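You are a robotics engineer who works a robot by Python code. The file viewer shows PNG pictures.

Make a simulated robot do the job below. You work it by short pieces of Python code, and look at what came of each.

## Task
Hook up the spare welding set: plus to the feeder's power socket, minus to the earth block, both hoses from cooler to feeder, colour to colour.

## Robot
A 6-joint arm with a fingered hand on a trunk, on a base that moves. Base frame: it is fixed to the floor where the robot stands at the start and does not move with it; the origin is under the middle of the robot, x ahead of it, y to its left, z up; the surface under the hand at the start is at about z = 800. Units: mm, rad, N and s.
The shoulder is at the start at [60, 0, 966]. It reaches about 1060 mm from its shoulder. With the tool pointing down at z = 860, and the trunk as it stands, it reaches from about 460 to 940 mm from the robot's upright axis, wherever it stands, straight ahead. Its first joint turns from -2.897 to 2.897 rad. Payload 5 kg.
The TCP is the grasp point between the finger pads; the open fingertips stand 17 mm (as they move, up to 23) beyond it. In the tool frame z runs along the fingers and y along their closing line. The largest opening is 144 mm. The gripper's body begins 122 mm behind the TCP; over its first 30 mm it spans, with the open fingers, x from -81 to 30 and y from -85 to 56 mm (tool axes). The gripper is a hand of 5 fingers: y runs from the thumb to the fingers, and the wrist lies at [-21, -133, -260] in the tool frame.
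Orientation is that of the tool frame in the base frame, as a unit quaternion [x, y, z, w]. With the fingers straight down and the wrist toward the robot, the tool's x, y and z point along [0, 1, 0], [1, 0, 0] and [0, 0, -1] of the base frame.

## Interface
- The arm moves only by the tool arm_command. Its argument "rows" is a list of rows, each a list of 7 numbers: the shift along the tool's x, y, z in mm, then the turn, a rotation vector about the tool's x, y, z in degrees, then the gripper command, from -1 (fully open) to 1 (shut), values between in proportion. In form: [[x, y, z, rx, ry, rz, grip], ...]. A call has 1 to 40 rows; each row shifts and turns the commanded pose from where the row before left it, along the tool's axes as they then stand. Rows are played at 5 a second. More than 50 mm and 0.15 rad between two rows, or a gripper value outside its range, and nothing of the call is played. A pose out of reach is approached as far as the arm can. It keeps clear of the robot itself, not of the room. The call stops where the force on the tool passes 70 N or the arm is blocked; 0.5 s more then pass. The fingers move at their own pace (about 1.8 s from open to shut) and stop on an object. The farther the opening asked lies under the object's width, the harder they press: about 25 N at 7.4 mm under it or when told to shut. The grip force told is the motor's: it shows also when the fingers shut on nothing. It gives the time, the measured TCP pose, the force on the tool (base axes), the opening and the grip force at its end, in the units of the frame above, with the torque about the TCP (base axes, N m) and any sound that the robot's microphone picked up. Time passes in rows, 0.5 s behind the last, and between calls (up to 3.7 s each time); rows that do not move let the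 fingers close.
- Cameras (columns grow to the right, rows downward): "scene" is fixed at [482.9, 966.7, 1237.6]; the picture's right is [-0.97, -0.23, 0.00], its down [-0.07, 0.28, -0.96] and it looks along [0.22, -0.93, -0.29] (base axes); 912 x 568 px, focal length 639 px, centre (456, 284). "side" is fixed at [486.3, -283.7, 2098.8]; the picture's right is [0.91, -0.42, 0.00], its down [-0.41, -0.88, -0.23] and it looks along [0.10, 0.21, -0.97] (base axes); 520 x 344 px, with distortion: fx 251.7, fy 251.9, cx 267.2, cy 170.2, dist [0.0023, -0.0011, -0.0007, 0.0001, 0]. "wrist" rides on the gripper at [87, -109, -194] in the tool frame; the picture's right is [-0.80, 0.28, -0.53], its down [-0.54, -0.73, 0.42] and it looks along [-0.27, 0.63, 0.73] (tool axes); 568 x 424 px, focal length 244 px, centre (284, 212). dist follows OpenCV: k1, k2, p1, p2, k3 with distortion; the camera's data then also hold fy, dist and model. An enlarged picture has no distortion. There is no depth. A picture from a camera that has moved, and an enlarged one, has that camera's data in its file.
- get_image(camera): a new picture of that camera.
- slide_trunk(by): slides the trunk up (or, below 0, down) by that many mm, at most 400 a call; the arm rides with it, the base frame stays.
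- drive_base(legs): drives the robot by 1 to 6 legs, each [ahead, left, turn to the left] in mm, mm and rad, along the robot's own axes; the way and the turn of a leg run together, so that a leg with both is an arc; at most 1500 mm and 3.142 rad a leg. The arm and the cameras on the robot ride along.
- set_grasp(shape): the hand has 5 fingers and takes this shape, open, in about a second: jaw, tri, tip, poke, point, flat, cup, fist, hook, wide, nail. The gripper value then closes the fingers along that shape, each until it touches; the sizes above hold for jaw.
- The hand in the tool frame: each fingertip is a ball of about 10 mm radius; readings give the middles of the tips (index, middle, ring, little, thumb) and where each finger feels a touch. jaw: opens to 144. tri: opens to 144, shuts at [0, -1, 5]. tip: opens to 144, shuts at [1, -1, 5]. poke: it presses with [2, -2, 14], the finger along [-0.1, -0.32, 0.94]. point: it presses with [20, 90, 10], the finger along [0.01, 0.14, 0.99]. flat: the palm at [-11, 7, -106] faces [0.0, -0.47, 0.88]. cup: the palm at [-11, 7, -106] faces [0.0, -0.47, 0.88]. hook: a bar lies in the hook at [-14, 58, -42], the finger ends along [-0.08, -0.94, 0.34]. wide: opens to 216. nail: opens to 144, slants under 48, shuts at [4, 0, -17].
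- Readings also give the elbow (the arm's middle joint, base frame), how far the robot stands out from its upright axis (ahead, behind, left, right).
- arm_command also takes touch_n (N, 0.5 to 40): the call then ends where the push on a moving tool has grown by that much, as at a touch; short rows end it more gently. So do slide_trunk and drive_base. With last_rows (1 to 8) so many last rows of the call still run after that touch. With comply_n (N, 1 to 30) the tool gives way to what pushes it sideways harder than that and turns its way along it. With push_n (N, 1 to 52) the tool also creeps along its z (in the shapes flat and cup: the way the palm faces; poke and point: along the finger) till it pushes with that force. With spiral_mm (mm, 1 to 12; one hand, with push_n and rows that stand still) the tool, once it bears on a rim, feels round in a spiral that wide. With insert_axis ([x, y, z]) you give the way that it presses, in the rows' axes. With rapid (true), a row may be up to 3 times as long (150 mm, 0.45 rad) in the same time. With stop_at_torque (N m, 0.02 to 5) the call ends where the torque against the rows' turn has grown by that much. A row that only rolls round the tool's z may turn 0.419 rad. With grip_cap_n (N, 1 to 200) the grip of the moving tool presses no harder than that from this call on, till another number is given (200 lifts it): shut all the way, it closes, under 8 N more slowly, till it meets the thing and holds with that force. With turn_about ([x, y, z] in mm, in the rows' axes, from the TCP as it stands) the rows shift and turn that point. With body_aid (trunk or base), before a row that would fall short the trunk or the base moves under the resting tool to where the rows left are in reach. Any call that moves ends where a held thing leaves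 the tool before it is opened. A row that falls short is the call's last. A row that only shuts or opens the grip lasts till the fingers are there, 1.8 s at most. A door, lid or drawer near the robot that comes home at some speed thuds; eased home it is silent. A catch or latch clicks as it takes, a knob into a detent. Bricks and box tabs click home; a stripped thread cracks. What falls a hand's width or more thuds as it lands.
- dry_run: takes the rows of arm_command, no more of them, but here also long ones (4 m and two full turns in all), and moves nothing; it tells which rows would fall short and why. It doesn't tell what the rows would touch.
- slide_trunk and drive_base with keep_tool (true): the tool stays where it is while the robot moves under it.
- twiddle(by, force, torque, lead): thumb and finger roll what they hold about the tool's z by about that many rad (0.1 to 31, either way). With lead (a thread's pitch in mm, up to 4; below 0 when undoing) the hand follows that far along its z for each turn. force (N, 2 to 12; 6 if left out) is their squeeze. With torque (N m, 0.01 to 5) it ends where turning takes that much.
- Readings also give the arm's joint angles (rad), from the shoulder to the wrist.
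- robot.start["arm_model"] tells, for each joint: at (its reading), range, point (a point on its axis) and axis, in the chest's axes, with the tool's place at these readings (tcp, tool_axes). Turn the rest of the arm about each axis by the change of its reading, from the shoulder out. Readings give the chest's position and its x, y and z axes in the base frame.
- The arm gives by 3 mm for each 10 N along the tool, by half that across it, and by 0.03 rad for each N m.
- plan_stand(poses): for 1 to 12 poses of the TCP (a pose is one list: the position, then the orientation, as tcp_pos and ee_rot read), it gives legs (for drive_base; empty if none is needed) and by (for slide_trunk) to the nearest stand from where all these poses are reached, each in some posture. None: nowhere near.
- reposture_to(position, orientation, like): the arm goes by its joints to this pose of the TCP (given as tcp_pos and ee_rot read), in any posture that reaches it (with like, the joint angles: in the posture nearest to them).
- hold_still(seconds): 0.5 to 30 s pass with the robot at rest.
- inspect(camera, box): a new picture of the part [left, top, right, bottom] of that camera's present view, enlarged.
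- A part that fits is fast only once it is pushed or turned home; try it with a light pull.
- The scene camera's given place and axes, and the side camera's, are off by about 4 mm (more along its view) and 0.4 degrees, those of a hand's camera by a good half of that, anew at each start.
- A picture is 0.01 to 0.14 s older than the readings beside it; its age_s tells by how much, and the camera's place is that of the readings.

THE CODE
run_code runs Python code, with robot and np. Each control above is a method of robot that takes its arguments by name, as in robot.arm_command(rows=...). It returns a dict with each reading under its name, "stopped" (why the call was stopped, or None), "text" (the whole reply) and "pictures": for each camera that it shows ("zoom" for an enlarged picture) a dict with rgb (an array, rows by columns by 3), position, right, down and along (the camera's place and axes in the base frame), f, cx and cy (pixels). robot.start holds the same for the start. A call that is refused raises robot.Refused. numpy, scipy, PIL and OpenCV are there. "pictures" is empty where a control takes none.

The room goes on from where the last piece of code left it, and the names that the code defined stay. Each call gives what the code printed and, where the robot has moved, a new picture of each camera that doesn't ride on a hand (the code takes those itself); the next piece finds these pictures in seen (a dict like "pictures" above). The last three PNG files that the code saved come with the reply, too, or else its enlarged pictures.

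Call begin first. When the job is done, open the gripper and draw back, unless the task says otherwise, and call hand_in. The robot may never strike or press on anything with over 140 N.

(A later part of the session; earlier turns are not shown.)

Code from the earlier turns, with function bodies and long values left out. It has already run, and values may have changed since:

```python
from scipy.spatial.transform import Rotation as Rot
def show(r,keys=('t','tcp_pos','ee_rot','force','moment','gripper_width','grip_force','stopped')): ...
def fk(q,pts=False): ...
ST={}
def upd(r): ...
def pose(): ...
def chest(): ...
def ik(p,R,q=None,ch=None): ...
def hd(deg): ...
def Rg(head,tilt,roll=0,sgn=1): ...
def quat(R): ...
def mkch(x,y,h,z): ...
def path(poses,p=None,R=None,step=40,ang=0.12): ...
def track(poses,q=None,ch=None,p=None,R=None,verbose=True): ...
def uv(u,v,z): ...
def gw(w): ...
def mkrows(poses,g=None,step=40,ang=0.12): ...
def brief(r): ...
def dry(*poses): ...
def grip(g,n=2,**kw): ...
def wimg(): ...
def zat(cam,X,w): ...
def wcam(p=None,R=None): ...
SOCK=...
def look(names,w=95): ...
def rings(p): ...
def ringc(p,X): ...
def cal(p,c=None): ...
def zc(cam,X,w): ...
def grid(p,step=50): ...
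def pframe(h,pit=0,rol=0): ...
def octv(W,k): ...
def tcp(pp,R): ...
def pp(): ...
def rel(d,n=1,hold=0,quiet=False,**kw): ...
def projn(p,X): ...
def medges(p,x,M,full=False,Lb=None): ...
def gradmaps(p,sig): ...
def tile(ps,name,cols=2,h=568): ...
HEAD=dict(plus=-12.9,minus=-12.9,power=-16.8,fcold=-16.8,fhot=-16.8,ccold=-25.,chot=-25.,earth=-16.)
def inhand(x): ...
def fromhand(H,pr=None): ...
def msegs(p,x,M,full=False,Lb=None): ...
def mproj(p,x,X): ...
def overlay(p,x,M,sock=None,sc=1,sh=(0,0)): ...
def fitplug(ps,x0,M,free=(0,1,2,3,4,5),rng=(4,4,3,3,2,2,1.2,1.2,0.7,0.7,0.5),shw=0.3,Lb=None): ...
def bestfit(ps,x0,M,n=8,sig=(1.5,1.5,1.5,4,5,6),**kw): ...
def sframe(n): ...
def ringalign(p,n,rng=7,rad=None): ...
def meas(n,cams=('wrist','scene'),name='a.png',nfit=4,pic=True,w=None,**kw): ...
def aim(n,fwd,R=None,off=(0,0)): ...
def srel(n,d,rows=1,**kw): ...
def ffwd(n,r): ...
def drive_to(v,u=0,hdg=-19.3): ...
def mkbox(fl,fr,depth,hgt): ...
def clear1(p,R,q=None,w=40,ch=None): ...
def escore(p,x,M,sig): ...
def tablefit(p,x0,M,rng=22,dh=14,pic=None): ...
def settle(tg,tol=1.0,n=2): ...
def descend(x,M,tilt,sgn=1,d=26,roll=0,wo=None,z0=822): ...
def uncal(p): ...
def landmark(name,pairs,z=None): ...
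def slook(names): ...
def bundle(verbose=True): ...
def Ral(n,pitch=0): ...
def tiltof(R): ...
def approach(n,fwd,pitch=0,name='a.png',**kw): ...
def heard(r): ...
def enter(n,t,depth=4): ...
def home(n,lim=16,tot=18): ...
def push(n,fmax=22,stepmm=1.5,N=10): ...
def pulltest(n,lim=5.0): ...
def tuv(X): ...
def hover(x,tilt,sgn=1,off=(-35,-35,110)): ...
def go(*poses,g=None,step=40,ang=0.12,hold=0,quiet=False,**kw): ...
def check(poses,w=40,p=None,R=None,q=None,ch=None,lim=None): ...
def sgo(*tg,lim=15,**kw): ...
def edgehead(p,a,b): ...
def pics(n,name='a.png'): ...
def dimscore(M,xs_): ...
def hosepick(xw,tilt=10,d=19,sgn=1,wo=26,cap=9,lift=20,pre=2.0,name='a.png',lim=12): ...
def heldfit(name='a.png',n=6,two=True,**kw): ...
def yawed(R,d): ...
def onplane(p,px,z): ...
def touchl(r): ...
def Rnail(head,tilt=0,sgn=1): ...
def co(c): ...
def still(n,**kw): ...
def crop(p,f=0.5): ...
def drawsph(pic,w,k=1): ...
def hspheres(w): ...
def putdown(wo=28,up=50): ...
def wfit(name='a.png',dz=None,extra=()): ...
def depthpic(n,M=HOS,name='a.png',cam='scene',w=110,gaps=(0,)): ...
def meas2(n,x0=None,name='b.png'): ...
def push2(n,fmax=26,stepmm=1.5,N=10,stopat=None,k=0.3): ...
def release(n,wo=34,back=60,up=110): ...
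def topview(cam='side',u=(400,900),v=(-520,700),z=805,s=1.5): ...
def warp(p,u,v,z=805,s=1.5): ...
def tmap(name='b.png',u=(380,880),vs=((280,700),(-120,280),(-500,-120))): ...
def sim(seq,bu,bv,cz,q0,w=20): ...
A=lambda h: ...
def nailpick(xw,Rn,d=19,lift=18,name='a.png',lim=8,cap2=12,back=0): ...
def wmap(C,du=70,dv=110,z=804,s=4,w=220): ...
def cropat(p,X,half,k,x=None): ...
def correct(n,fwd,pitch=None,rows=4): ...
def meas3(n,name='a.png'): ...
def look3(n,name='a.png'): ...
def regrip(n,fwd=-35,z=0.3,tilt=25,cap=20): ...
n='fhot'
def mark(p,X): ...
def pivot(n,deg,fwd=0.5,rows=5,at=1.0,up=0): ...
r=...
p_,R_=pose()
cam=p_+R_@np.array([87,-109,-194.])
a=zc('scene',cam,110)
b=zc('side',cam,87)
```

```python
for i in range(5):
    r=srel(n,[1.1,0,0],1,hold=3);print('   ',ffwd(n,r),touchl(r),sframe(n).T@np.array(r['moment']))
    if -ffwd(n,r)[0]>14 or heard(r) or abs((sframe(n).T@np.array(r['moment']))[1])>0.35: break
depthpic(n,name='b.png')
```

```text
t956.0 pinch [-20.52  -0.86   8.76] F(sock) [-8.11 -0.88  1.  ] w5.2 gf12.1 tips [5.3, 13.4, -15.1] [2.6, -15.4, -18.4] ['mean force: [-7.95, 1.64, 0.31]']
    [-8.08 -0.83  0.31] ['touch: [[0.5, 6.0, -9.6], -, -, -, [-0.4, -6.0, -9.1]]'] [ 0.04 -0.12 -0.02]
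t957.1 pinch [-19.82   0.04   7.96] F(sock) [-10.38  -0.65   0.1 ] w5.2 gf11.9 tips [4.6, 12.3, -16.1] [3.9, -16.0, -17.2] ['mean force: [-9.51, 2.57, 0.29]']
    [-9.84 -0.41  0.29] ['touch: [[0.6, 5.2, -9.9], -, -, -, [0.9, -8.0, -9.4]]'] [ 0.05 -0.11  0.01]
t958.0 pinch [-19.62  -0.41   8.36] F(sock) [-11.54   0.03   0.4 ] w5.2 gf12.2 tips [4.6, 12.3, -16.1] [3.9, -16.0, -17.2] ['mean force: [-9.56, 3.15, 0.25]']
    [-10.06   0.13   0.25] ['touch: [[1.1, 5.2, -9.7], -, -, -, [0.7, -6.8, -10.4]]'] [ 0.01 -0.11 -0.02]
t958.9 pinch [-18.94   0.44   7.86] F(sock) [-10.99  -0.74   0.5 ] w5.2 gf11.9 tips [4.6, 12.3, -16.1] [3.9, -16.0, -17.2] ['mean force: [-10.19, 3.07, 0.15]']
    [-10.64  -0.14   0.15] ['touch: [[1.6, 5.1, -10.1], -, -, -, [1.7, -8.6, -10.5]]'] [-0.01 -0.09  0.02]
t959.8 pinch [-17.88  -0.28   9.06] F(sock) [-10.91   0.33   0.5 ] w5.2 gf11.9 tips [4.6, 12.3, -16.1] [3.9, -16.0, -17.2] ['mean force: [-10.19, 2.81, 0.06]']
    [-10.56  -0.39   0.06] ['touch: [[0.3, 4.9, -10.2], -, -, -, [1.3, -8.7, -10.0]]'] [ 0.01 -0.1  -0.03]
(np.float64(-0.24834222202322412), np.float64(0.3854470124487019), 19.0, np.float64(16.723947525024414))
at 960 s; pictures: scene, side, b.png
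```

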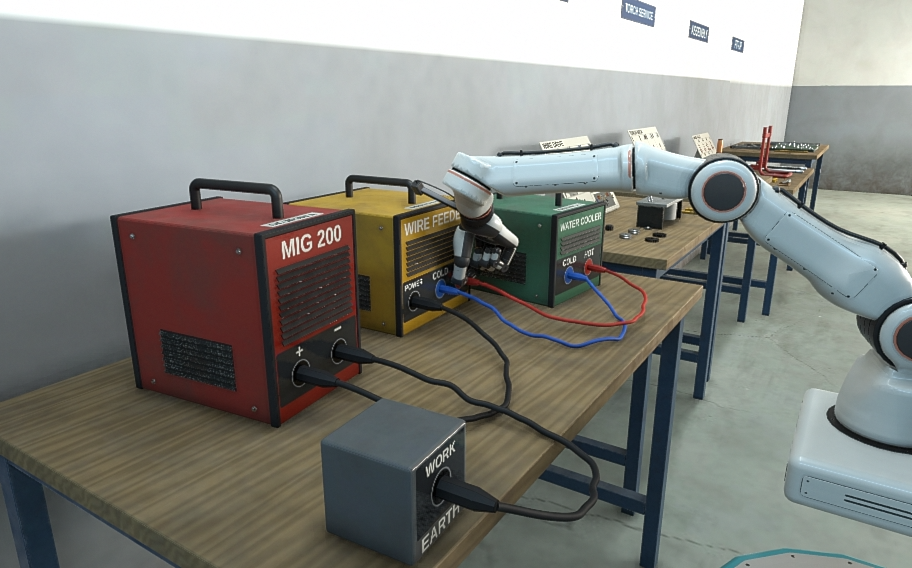

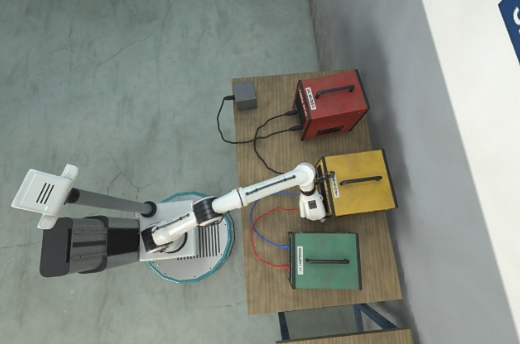

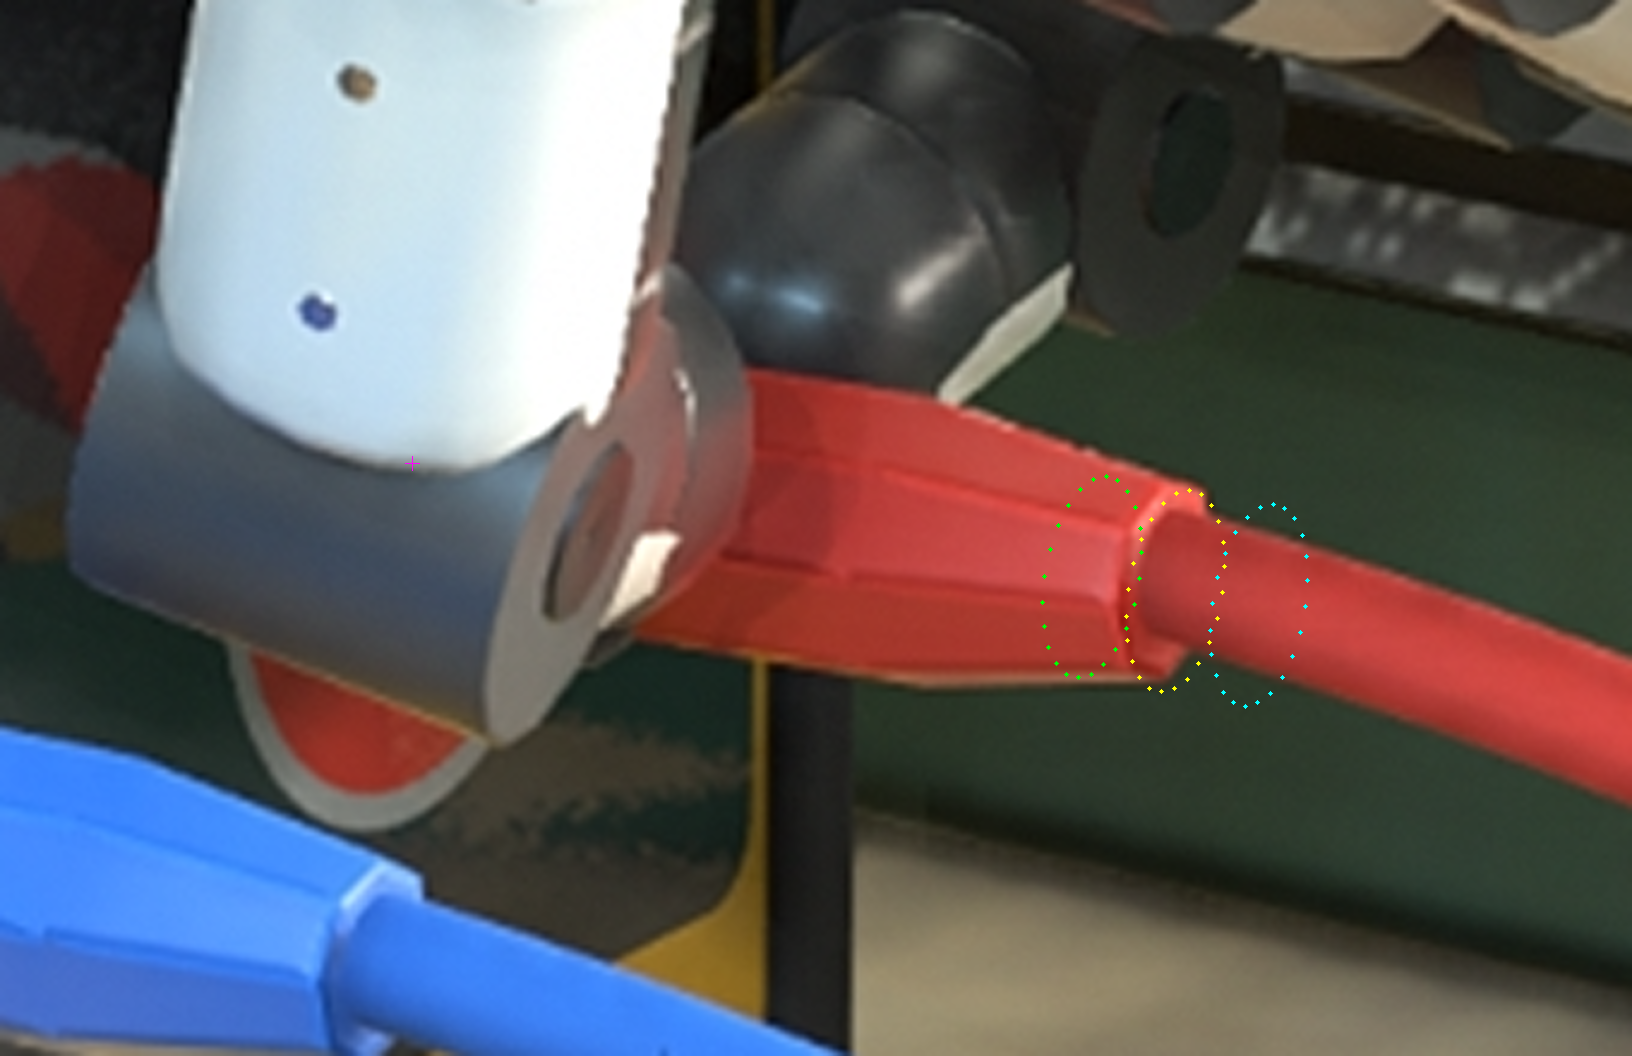

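```python
f=ffwd(n,ST['last'])[0]
srel(n,[f/2.8,0,0],2,hold=2)
r=grip(gw(22),4);print(touchl(r))
depthpic(n,name='b.png')
F=sframe(n);d=F.T@(pp()-SOCK[n]);R=pose()[1]
R1=Rot.from_rotvec(F[:,1]*np.radians(-(25-tiltof(R)))).as_matrix()@R;print(tiltof(R1),d)
go(tcp(SOCK[n]+F@[-35,-0.5,4],R1),step=3,ang=0.03,hold=1,quiet=True,touch_n=3)
go(tcp(SOCK[n]+F@[-35,-0.5,0.3],R1),step=2,ang=0.03,hold=3,quiet=True,touch_n=3)
print('at',F.T@(pp()-SOCK[n]),'tilt %.1f'%tiltof(pose()[1]),touchl(ST['last']))
look3(n,'c.png')
```

```text
t961.1 pinch [-19.44  -1.16   8.46] F(sock) [0.36 0.85 0.1 ] w5.9 gf5.3 tips [4.6, 12.3, -16.1] [4.7, -16.1, -17.1] ['mean force: [-0.19, 1.19, -0.09]']
t963.2 p[ 758.4 -308.7  849.9] F[0.3, 0.2, 0.6] M[0.01, 0.03, -0.01] w23.5 gf0.1 q[-0.27  0.85  0.83 -1.24  1.72  1.42] stop:None ['mean force: [0.07, 0.02, 0.16]']
[]
(np.float64(-0.44352628184333337), np.float64(0.38543856547699634), 19.0, np.float64(13.076979637145996))
24.991333450888 [-19.63  -1.22   8.26]
at [-35.67  -0.4    0.32] tilt 25.1 []
at 967 s; pictures: scene, side, b.png, c.png
```

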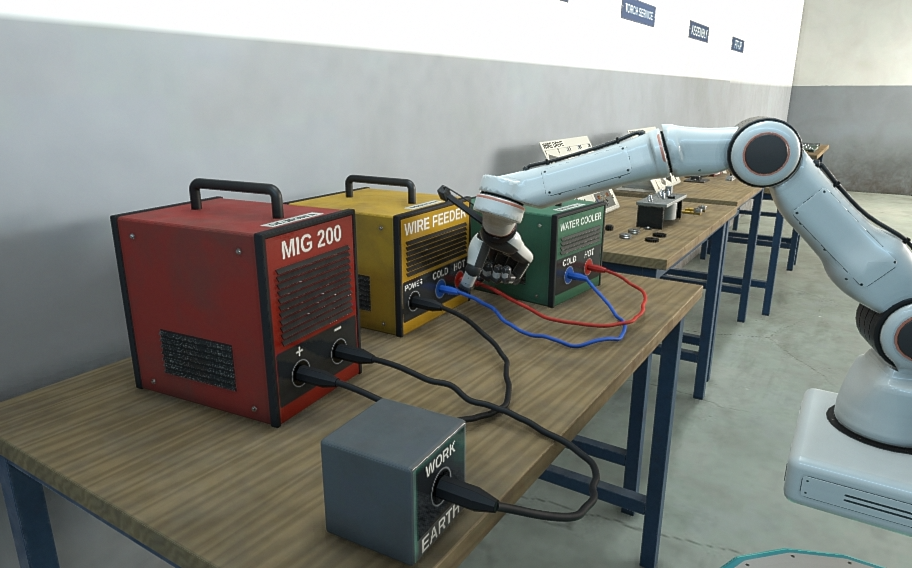

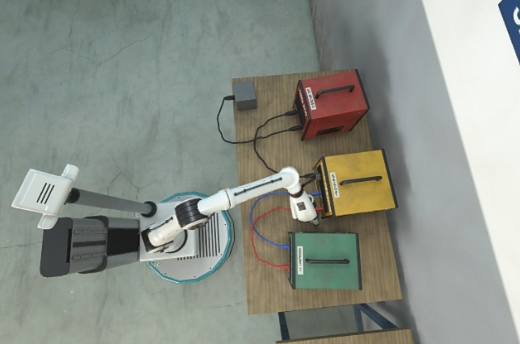

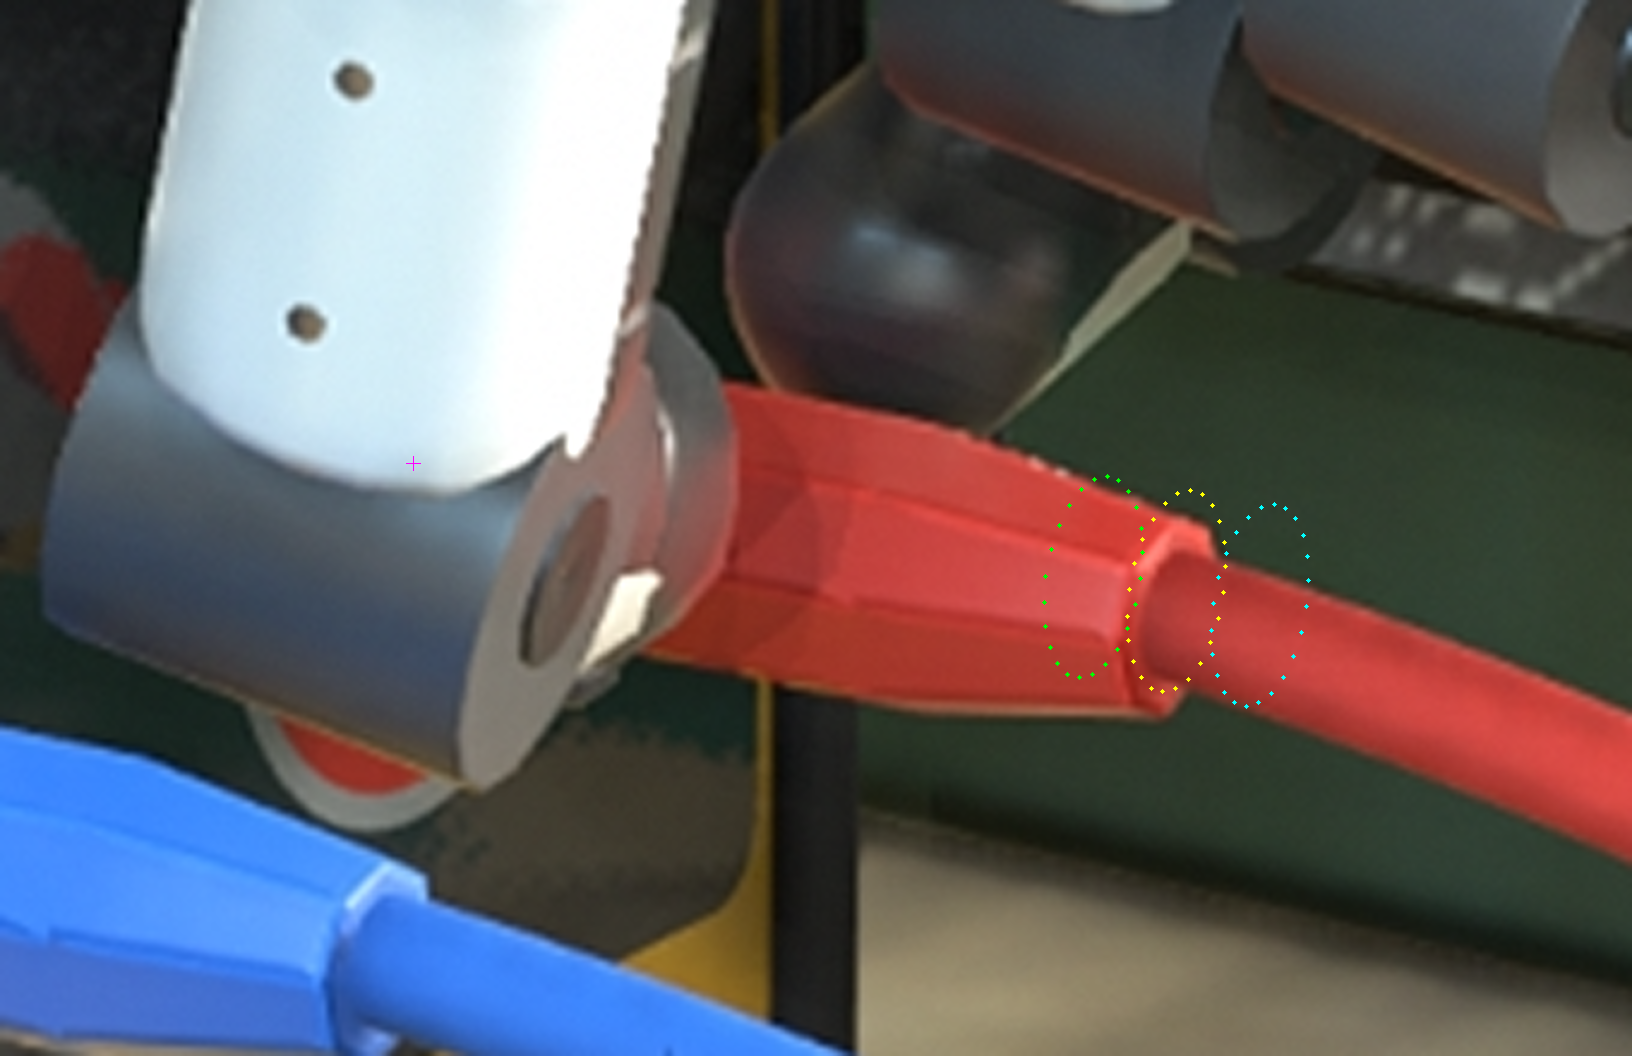

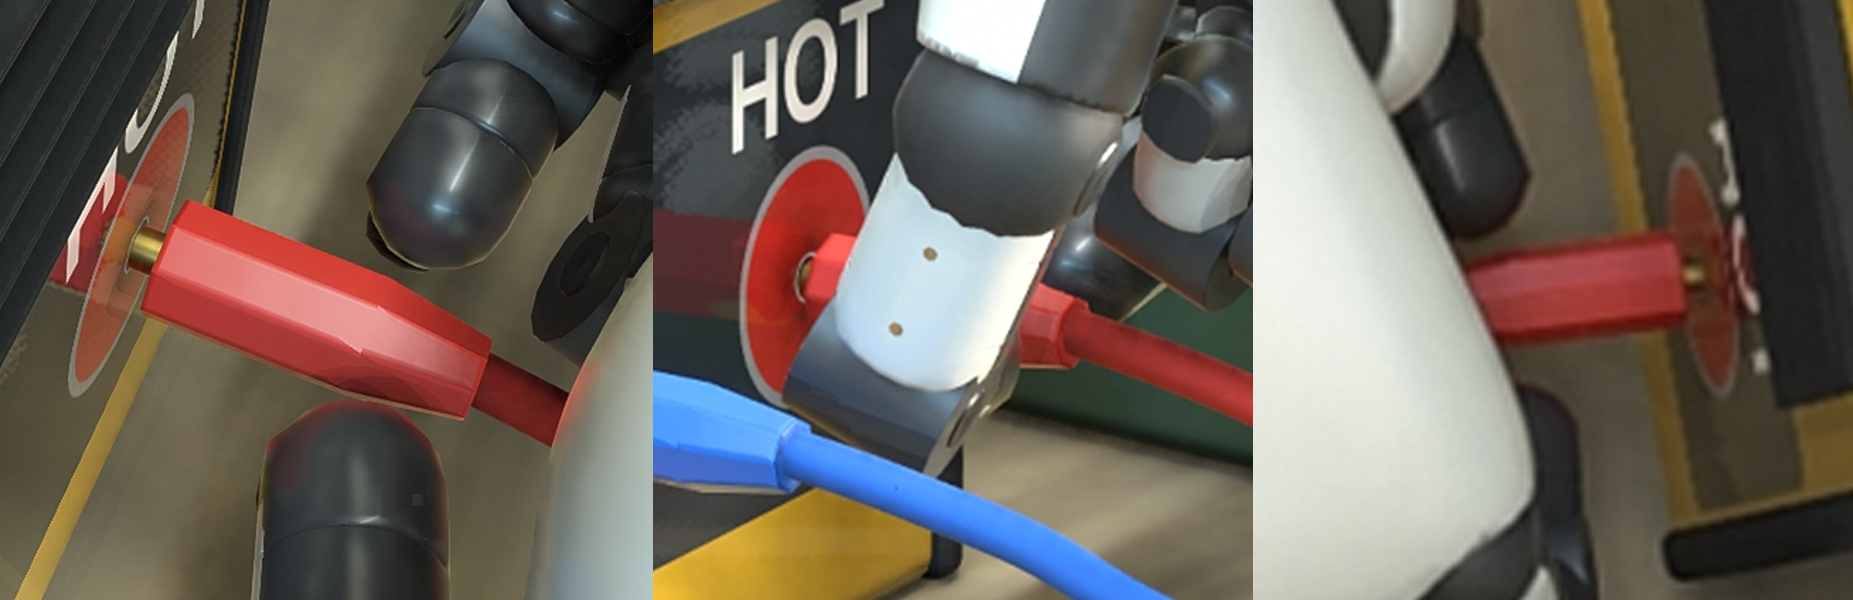

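```python
r=grip(1.0,7,grip_cap_n=20);print(touchl(r),r['fingertips'][0],r['fingertips'][4],ffwd(n,r))
ok=push2(n,fmax=24,N=10,stopat=-25);print(ok)
look3(n)
```

```text
t968.9 p[ 746.4 -304.2  842.5] F[-0.8, 0.4, 0.8] M[-0.03, 0.03, 0.0] w8.9 gf19.9 q[-0.29  0.64  1.24 -1.24  1.38  1.88] stop:None ['mean force: [-0.68, -0.02, 0.13]', 'touch: [[6.0, 6.0, -15.3], -, -, -, [2.6, -8.3, -15.9]]']
['touch: [[6.0, 6.0, -15.3], -, -, -, [2.6, -8.3, -15.9]]'] [5.0, 13.0, -16.3] [3.2, -17.1, -17.8] [-0.64 -0.22  0.13]
t969.8 pinch [-36.13  -1.48   0.1 ] F(sock) [-5.29 -0.52  0.5 ] w8.2 gf19.9 tips [6.4, 13.2, -15.8] [3.2, -17.1, -17.8] ['mean force: [-4.97, 0.74, -0.15]']
t970.7 pinch [-35.53  -1.71  -0.2 ] F(sock) [-9.23 -1.34  1.2 ] w8.2 gf19.8 tips [6.4, 13.2, -15.8] [3.2, -17.1, -17.8] ['mean force: [-9.71, 1.47, 0.1]']
t971.6 pinch [-36.05  -0.88  -0.67] F(sock) [-15.12  -1.94   1.1 ] w8.6 gf20.1 tips [6.4, 13.2, -15.8] [3.2, -17.1, -17.8] ['mean force: [-13.25, 3.76, 0.51]']
t972.5 pinch [-30.78  -1.31   0.13] F(sock) [-10.1   -0.88   0.5 ] w8.5 gf20.1 tips [6.4, 13.2, -15.8] [3.2, -17.1, -17.8] ['mean force: [-10.02, 2.79, 0.62]', 'heard: snap']
True
at 973 s; pictures: scene, side, a.png
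```

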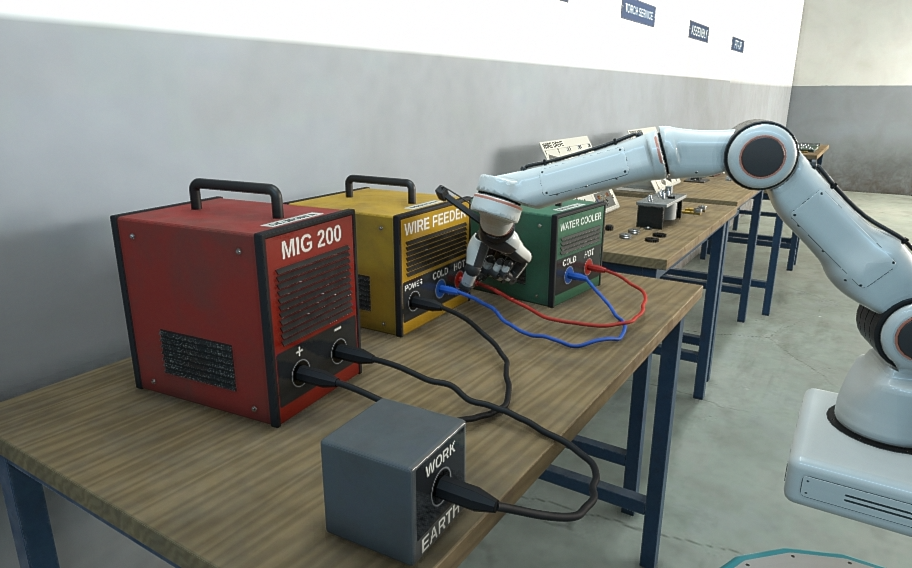

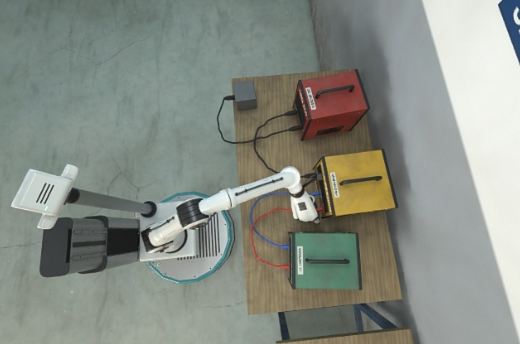

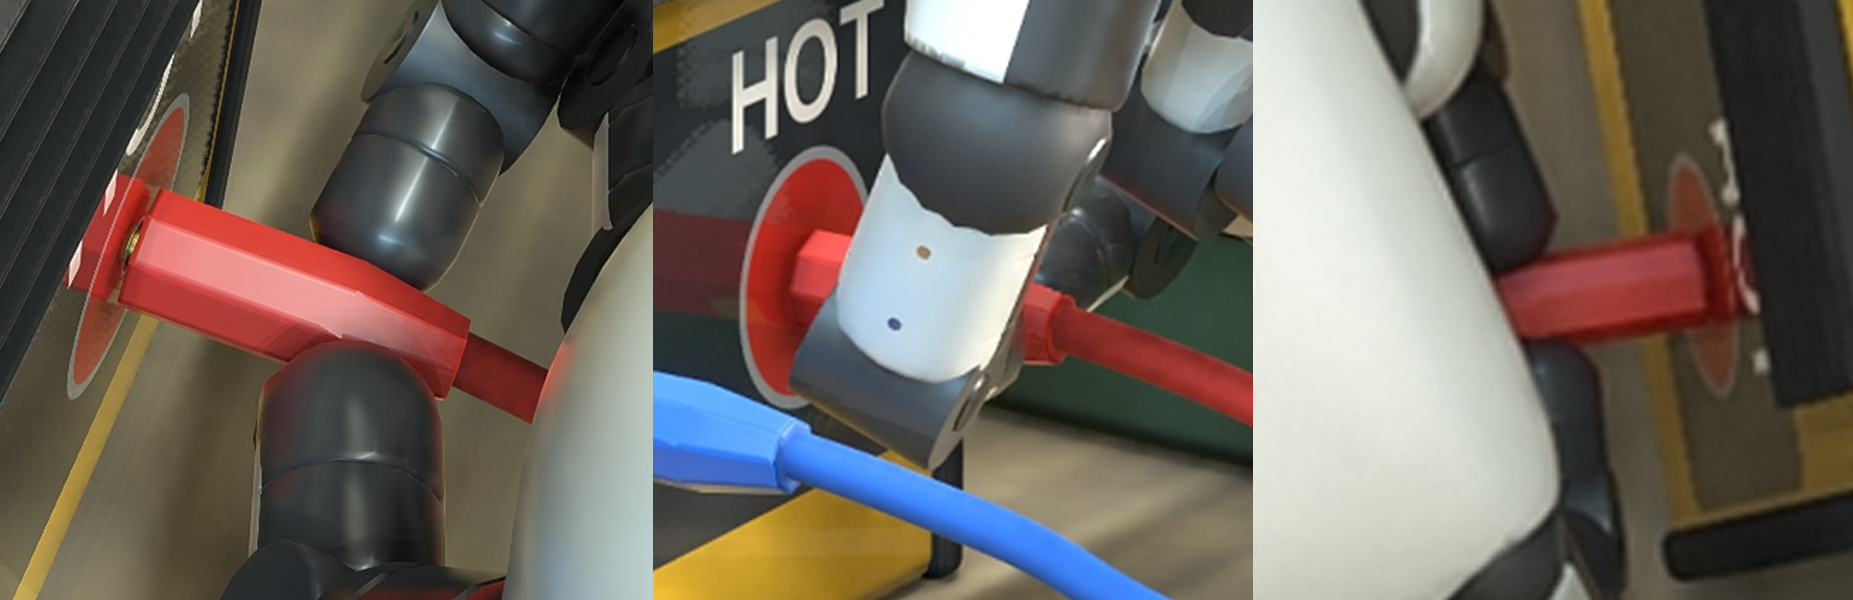

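```python
push2(n,fmax=16,N=5,stepmm=1.2)
look3(n,'b.png')
pulltest(n,lim=4.5)
look3(n)
```

```text
t973.6 pinch [-31.6   -1.05  -0.97] F(sock) [-12.28  -0.62   0.9 ] w8.6 gf19.6 tips [6.4, 13.2, -15.8] [3.2, -17.1, -17.8] ['mean force: [-10.19, 3.43, 0.4]']
t974.5 pinch [-31.78  -1.9   -0.29] F(sock) [-14.5  -0.9   0.5] w9.1 gf20.0 tips [6.4, 13.2, -15.8] [3.2, -17.1, -17.8] ['mean force: [-14.22, 4.24, 0.34]']
t975.4 pinch [-31.46  -1.91  -0.29] F(sock) [-16.25   0.64   0.9 ] w9.0 gf20.4 tips [6.4, 13.2, -15.8] [2.9, -16.9, -18.3] ['mean force: [-15.72, 5.53, 0.58]']
t976.5 pinch [-32.44  -1.13   1.51] F(sock) [-1.93 -0.19 -1.2 ] w8.7 gf19.5 tips [6.4, 13.2, -15.8] [3.4, -16.6, -17.4] ['mean force: [-1.63, 0.36, -0.2]']
t977.4 pinch [-32.94  -1.22   1.41] F(sock) [ 2.3   1.67 -0.9 ] w8.2 gf20.0 tips [6.4, 13.2, -15.8] [4.8, -17.6, -17.7] ['mean force: [1.56, 0.28, -0.23]']
t978.3 pinch [-34.89  -2.22   1.52] F(sock) [5.32 0.1  0.1 ] w8.0 gf20.4 tips [6.4, 13.2, -15.8] [4.8, -17.6, -17.7] ['mean force: [5.46, -0.83, -0.52]']
pull 5.456774227779317 []
t979.3 pinch [-34.29  -2.45   1.72] F(sock) [-0.47  0.48  0.4 ] w8.0 gf19.9 tips [6.4, 13.2, -15.8] [4.8, -17.6, -17.7] ['mean force: [0.04, 0.23, -0.96]']
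at 979 s; pictures: scene, side, b.png, a.png
```

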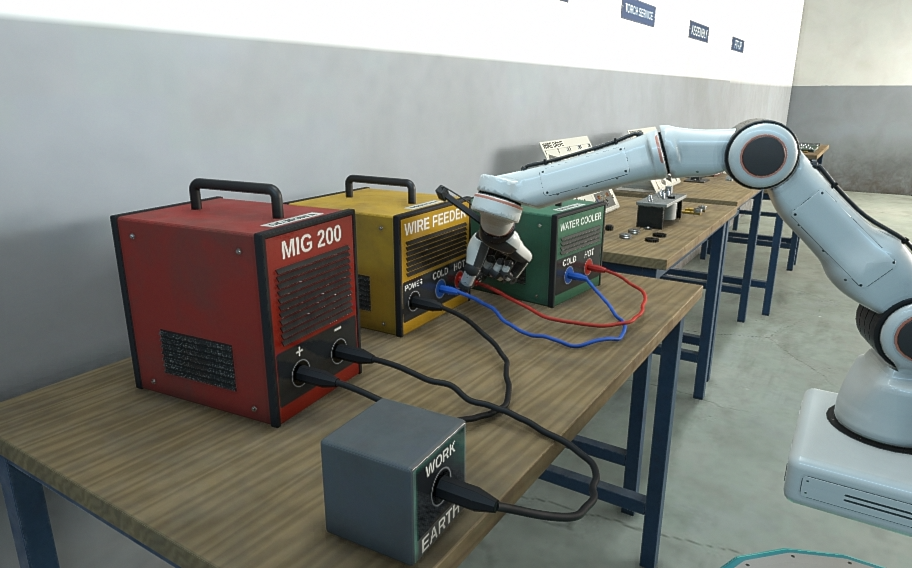

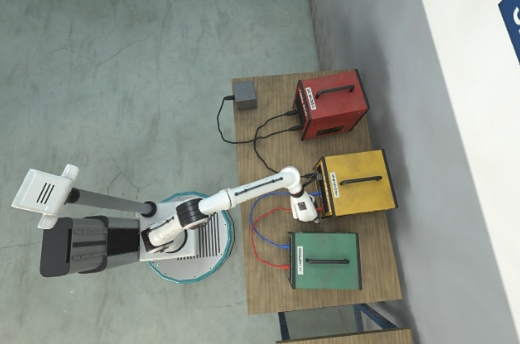

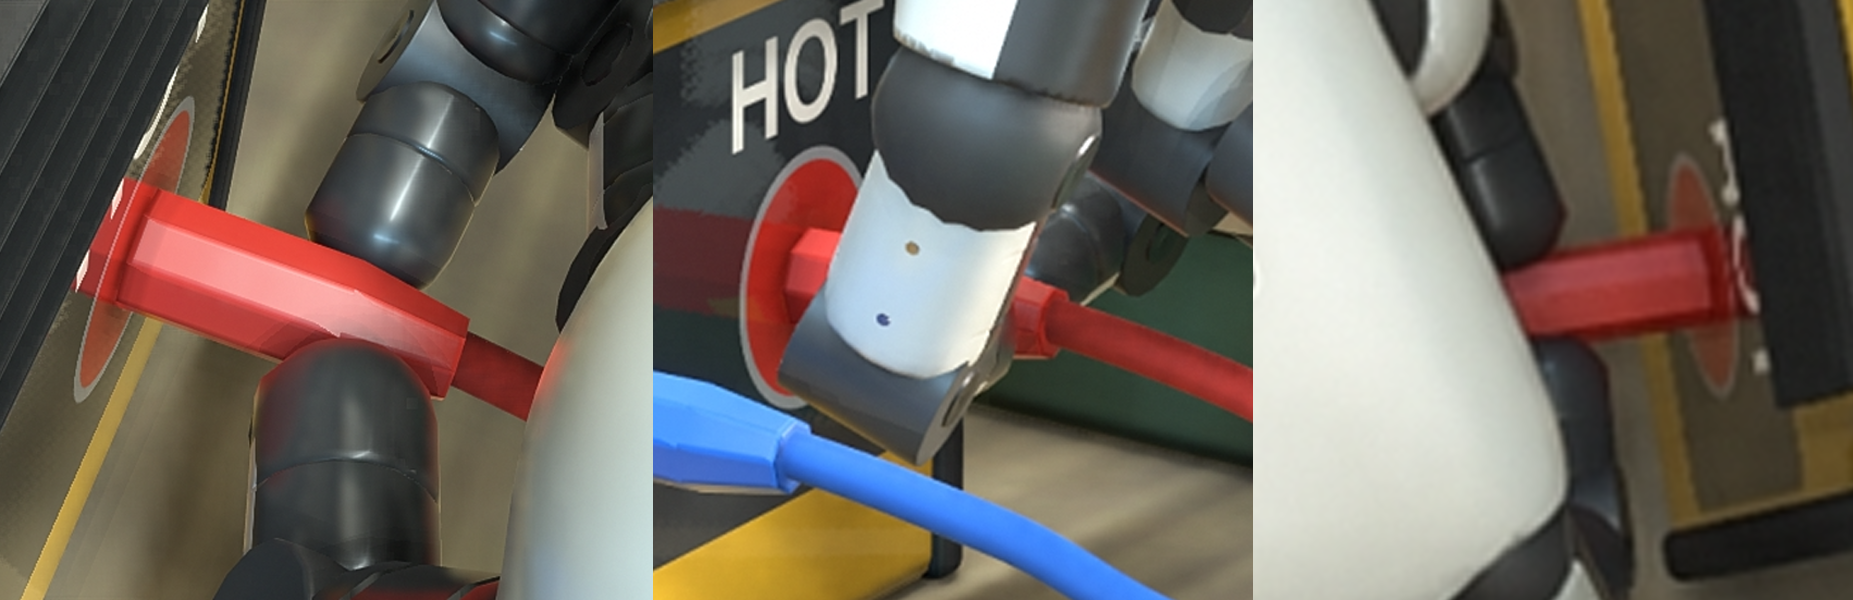

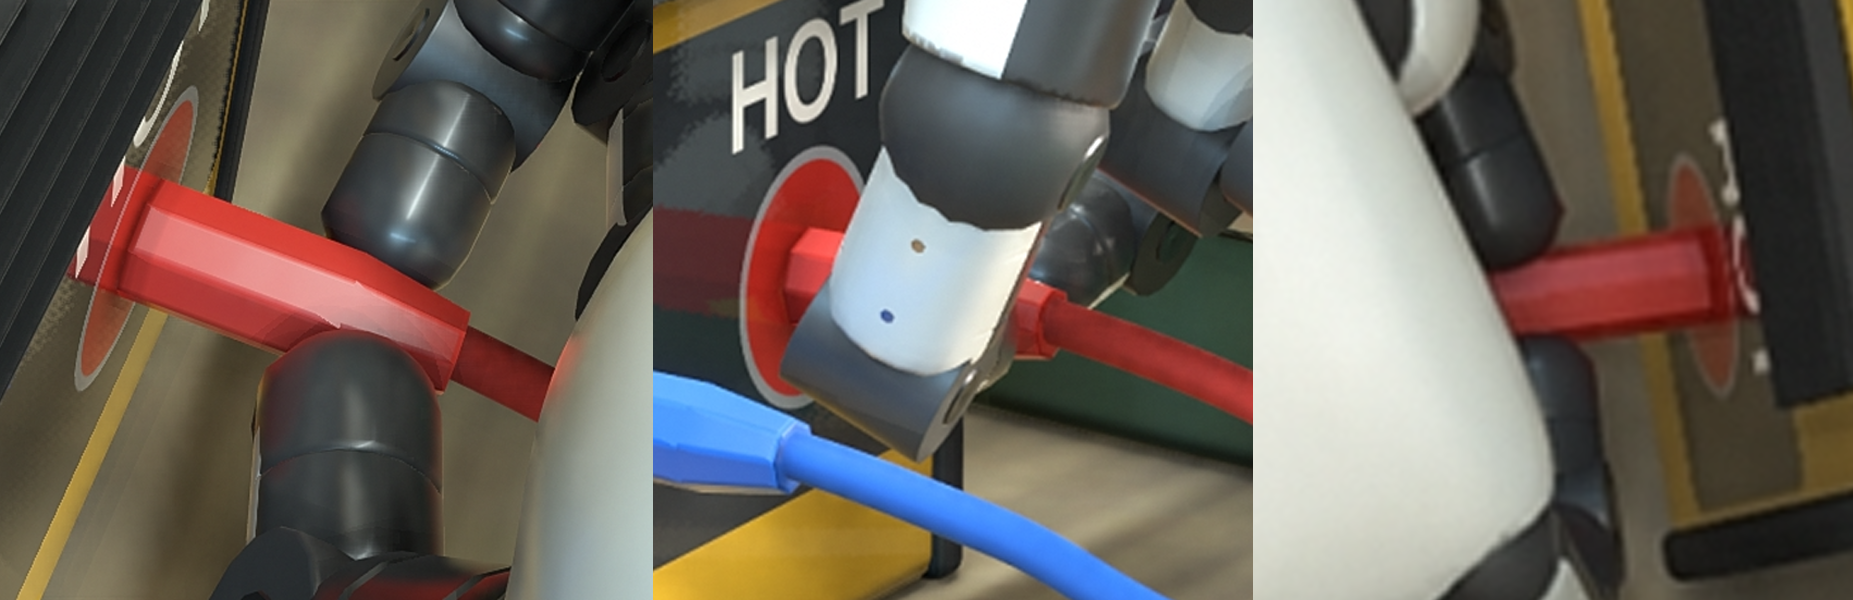

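```python
r=grip(gw(26),4);print(touchl(r))
r=srel(n,[-8,0,26],10,hold=1,touch_n=3);print(touchl(r),r['stopped'])
if not r['stopped']:
    p_,R_=pose()
    sgo((p_+sframe(n)@[-55,15,90],R_),step=15,hold=2,lim=12)
depthpic(n)
```

```text
t981.3 p[ 747.7 -304.3  843.5] F[-0.5, 0.6, -0.4] M[-0.02, -0.01, 0.03] w27.2 gf0.0 q[-0.29  0.66  1.22 -1.24  1.4   1.87] stop:None ['mean force: [-0.13, 0.12, 0.0]']
[]
t983.7 pinch [-40.95  -1.62  27.82] F(sock) [0.45 0.25 0.1 ] w27.2 gf0.0 tips [2.7, 23.5, -16.0] [3.2, -24.4, -18.1] []
[] None
q [-0.34  0.43  1.28 -1.28  1.59  1.7 ] maxdq 0.05 ikerr 0.0 min|j6| 1.47 minj2 0.43 {'feed': (41, 'idx'), 'cool': (30, 'mcp')}
t986.0 p[ 694.1 -272.   959.4] F[0.5, 0.1, -0.1] M[-0.06, -0.06, 0.0] w27.2 gf0.1 q[-0.34  0.43  1.28 -1.28  1.59  1.7 ] stop:None ['mean force: [-0.26, -0.13, 0.28]']
(np.float64(-0.2908132132210813), np.float64(0.1755542173492481), 19.0, np.float64(57.532405853271484))
at 986 s; pictures: scene, side, a.png
```

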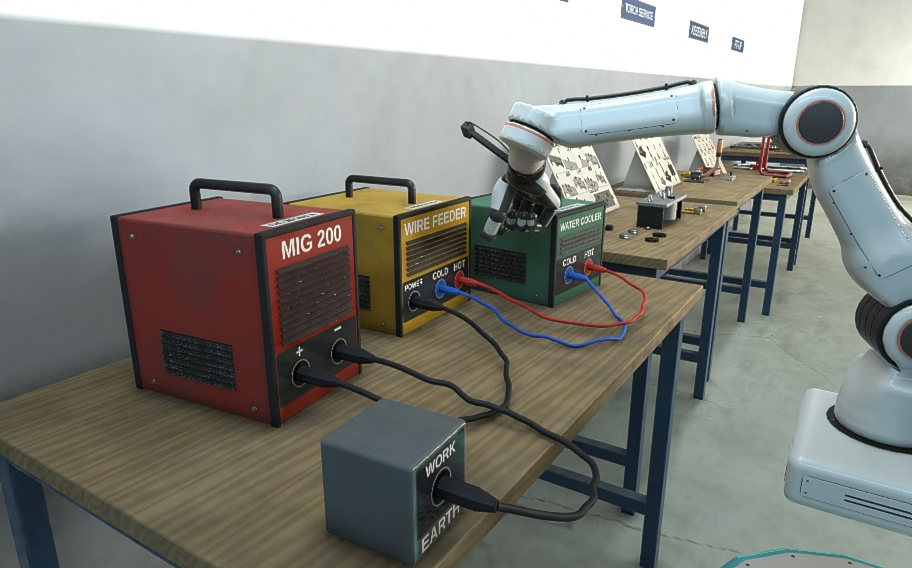

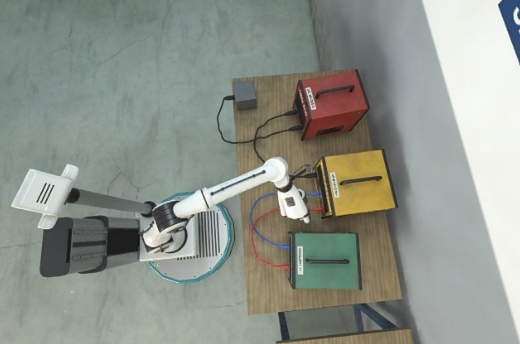

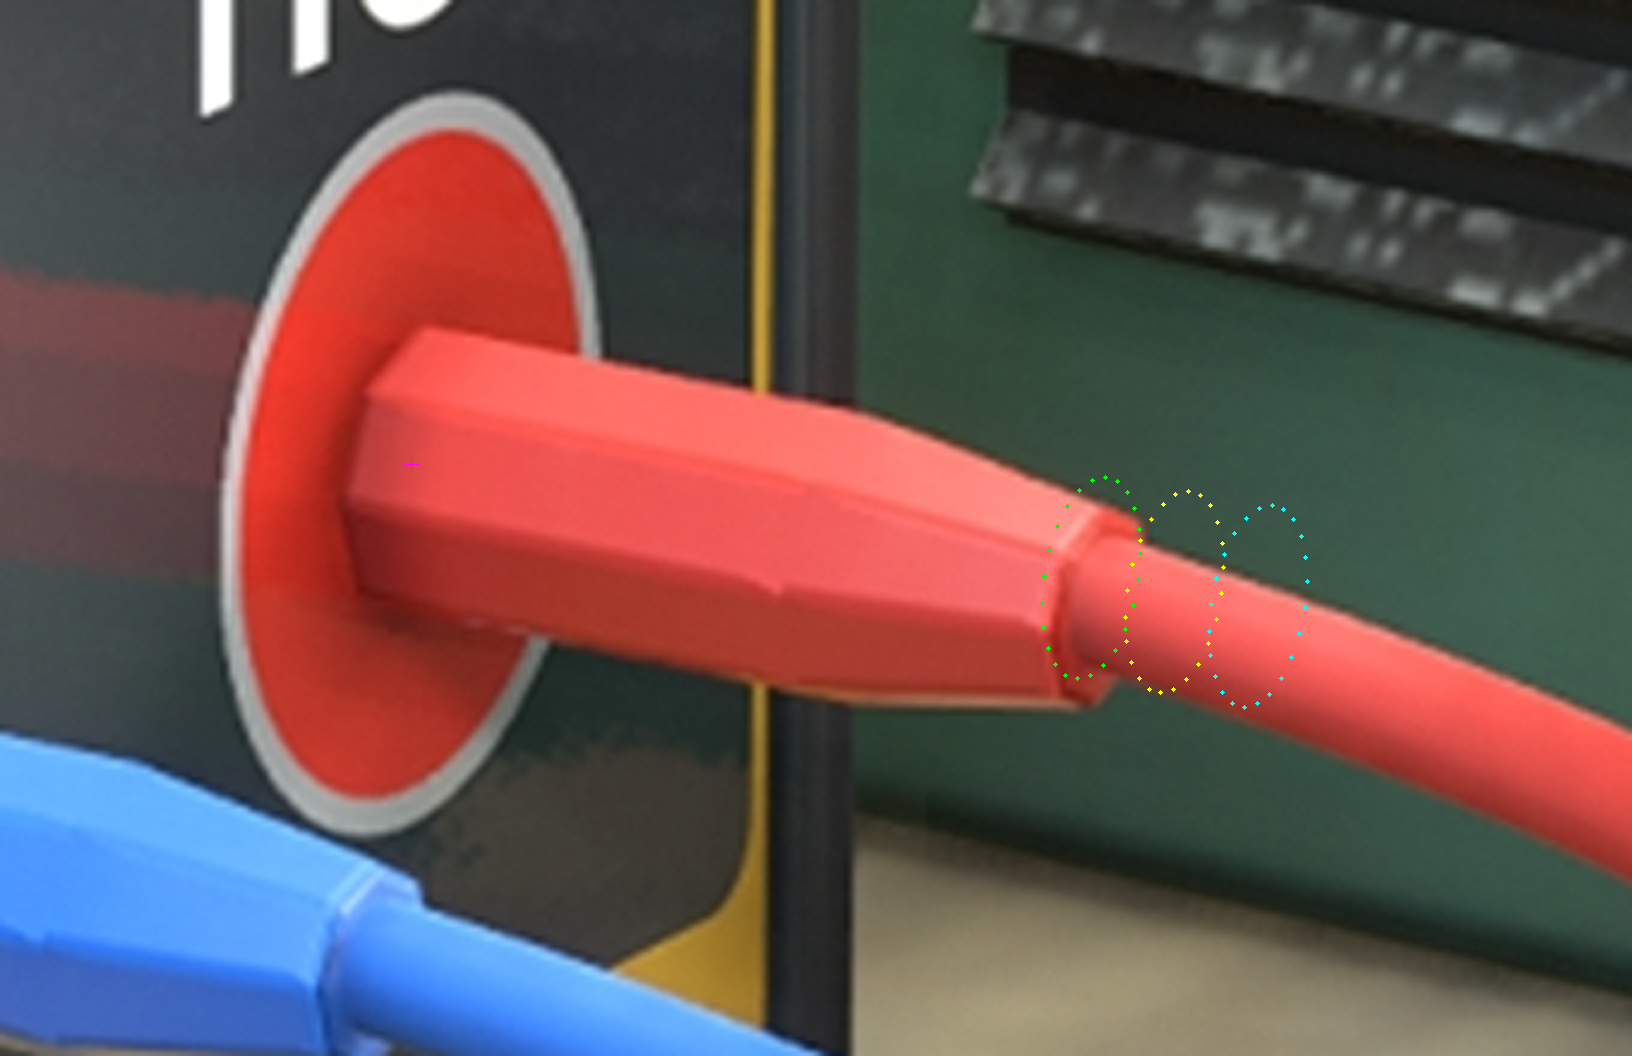

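```python
p_,R_=pose()
sgo(tcp(uv(640,0,1040),R_),tcp(uv(560,20,1090),Rnail(-19,20,1)),step=20,hold=1,lim=15)
grip(-1.0,3)
robot.hold_still(seconds=3)
print(list(SOCK))
ims=[]
for k in SOCK:
    p=zc('scene',SOCK[k]-25*hd(HEAD[k]),110);ims.append(p['rgb'])
tile(ims,'a.png',cols=4,h=300)
ims=[]
for k in SOCK:
    C=SOCK[k]-25*hd(HEAD[k]);p=zc('side',C,87);ims.append(cropat(p,C,200,4))
tile(ims,'b.png',cols=4,h=400)
```

```text
q [-0.56  0.1   1.42 -1.49  2.14  1.44] maxdq 0.10 ikerr 0.0 min|j6| 1.61 minj2 0.10 {'cool': (50, 'idx')}
t988.9 p[ 536.1 -169.5 1073.8] F[0.0, 0.3, -0.5] M[0.0, 0.02, 0.0] w27.2 gf0.0 q[-0.56  0.09  1.43 -1.49  2.13  1.44] stop:None []
t991.0 p[ 536.1 -169.6 1073.8] F[0.7, -0.5, 0.5] M[-0.02, 0.01, -0.01] w142.2 gf0.1 q[-0.56  0.09  1.43 -1.49  2.14  1.44] stop:None ['mean force: [-0.07, 0.11, 0.11]']
['plus', 'minus', 'power', 'fcold', 'fhot', 'ccold', 'chot', 'earth', 'L1', 'L2']
Traceback (most recent call last):
  File "code186", line 8, in <module>
    p=zc('scene',SOCK[k]-25*hd(HEAD[k]),110);ims.append(p['rgb'])
                               ~~~~^^^
KeyError: 'L1'
at 994 s; pictures: scene, side, 1271_zoom.png, 1272_zoom.png, 1273_zoom.png
```

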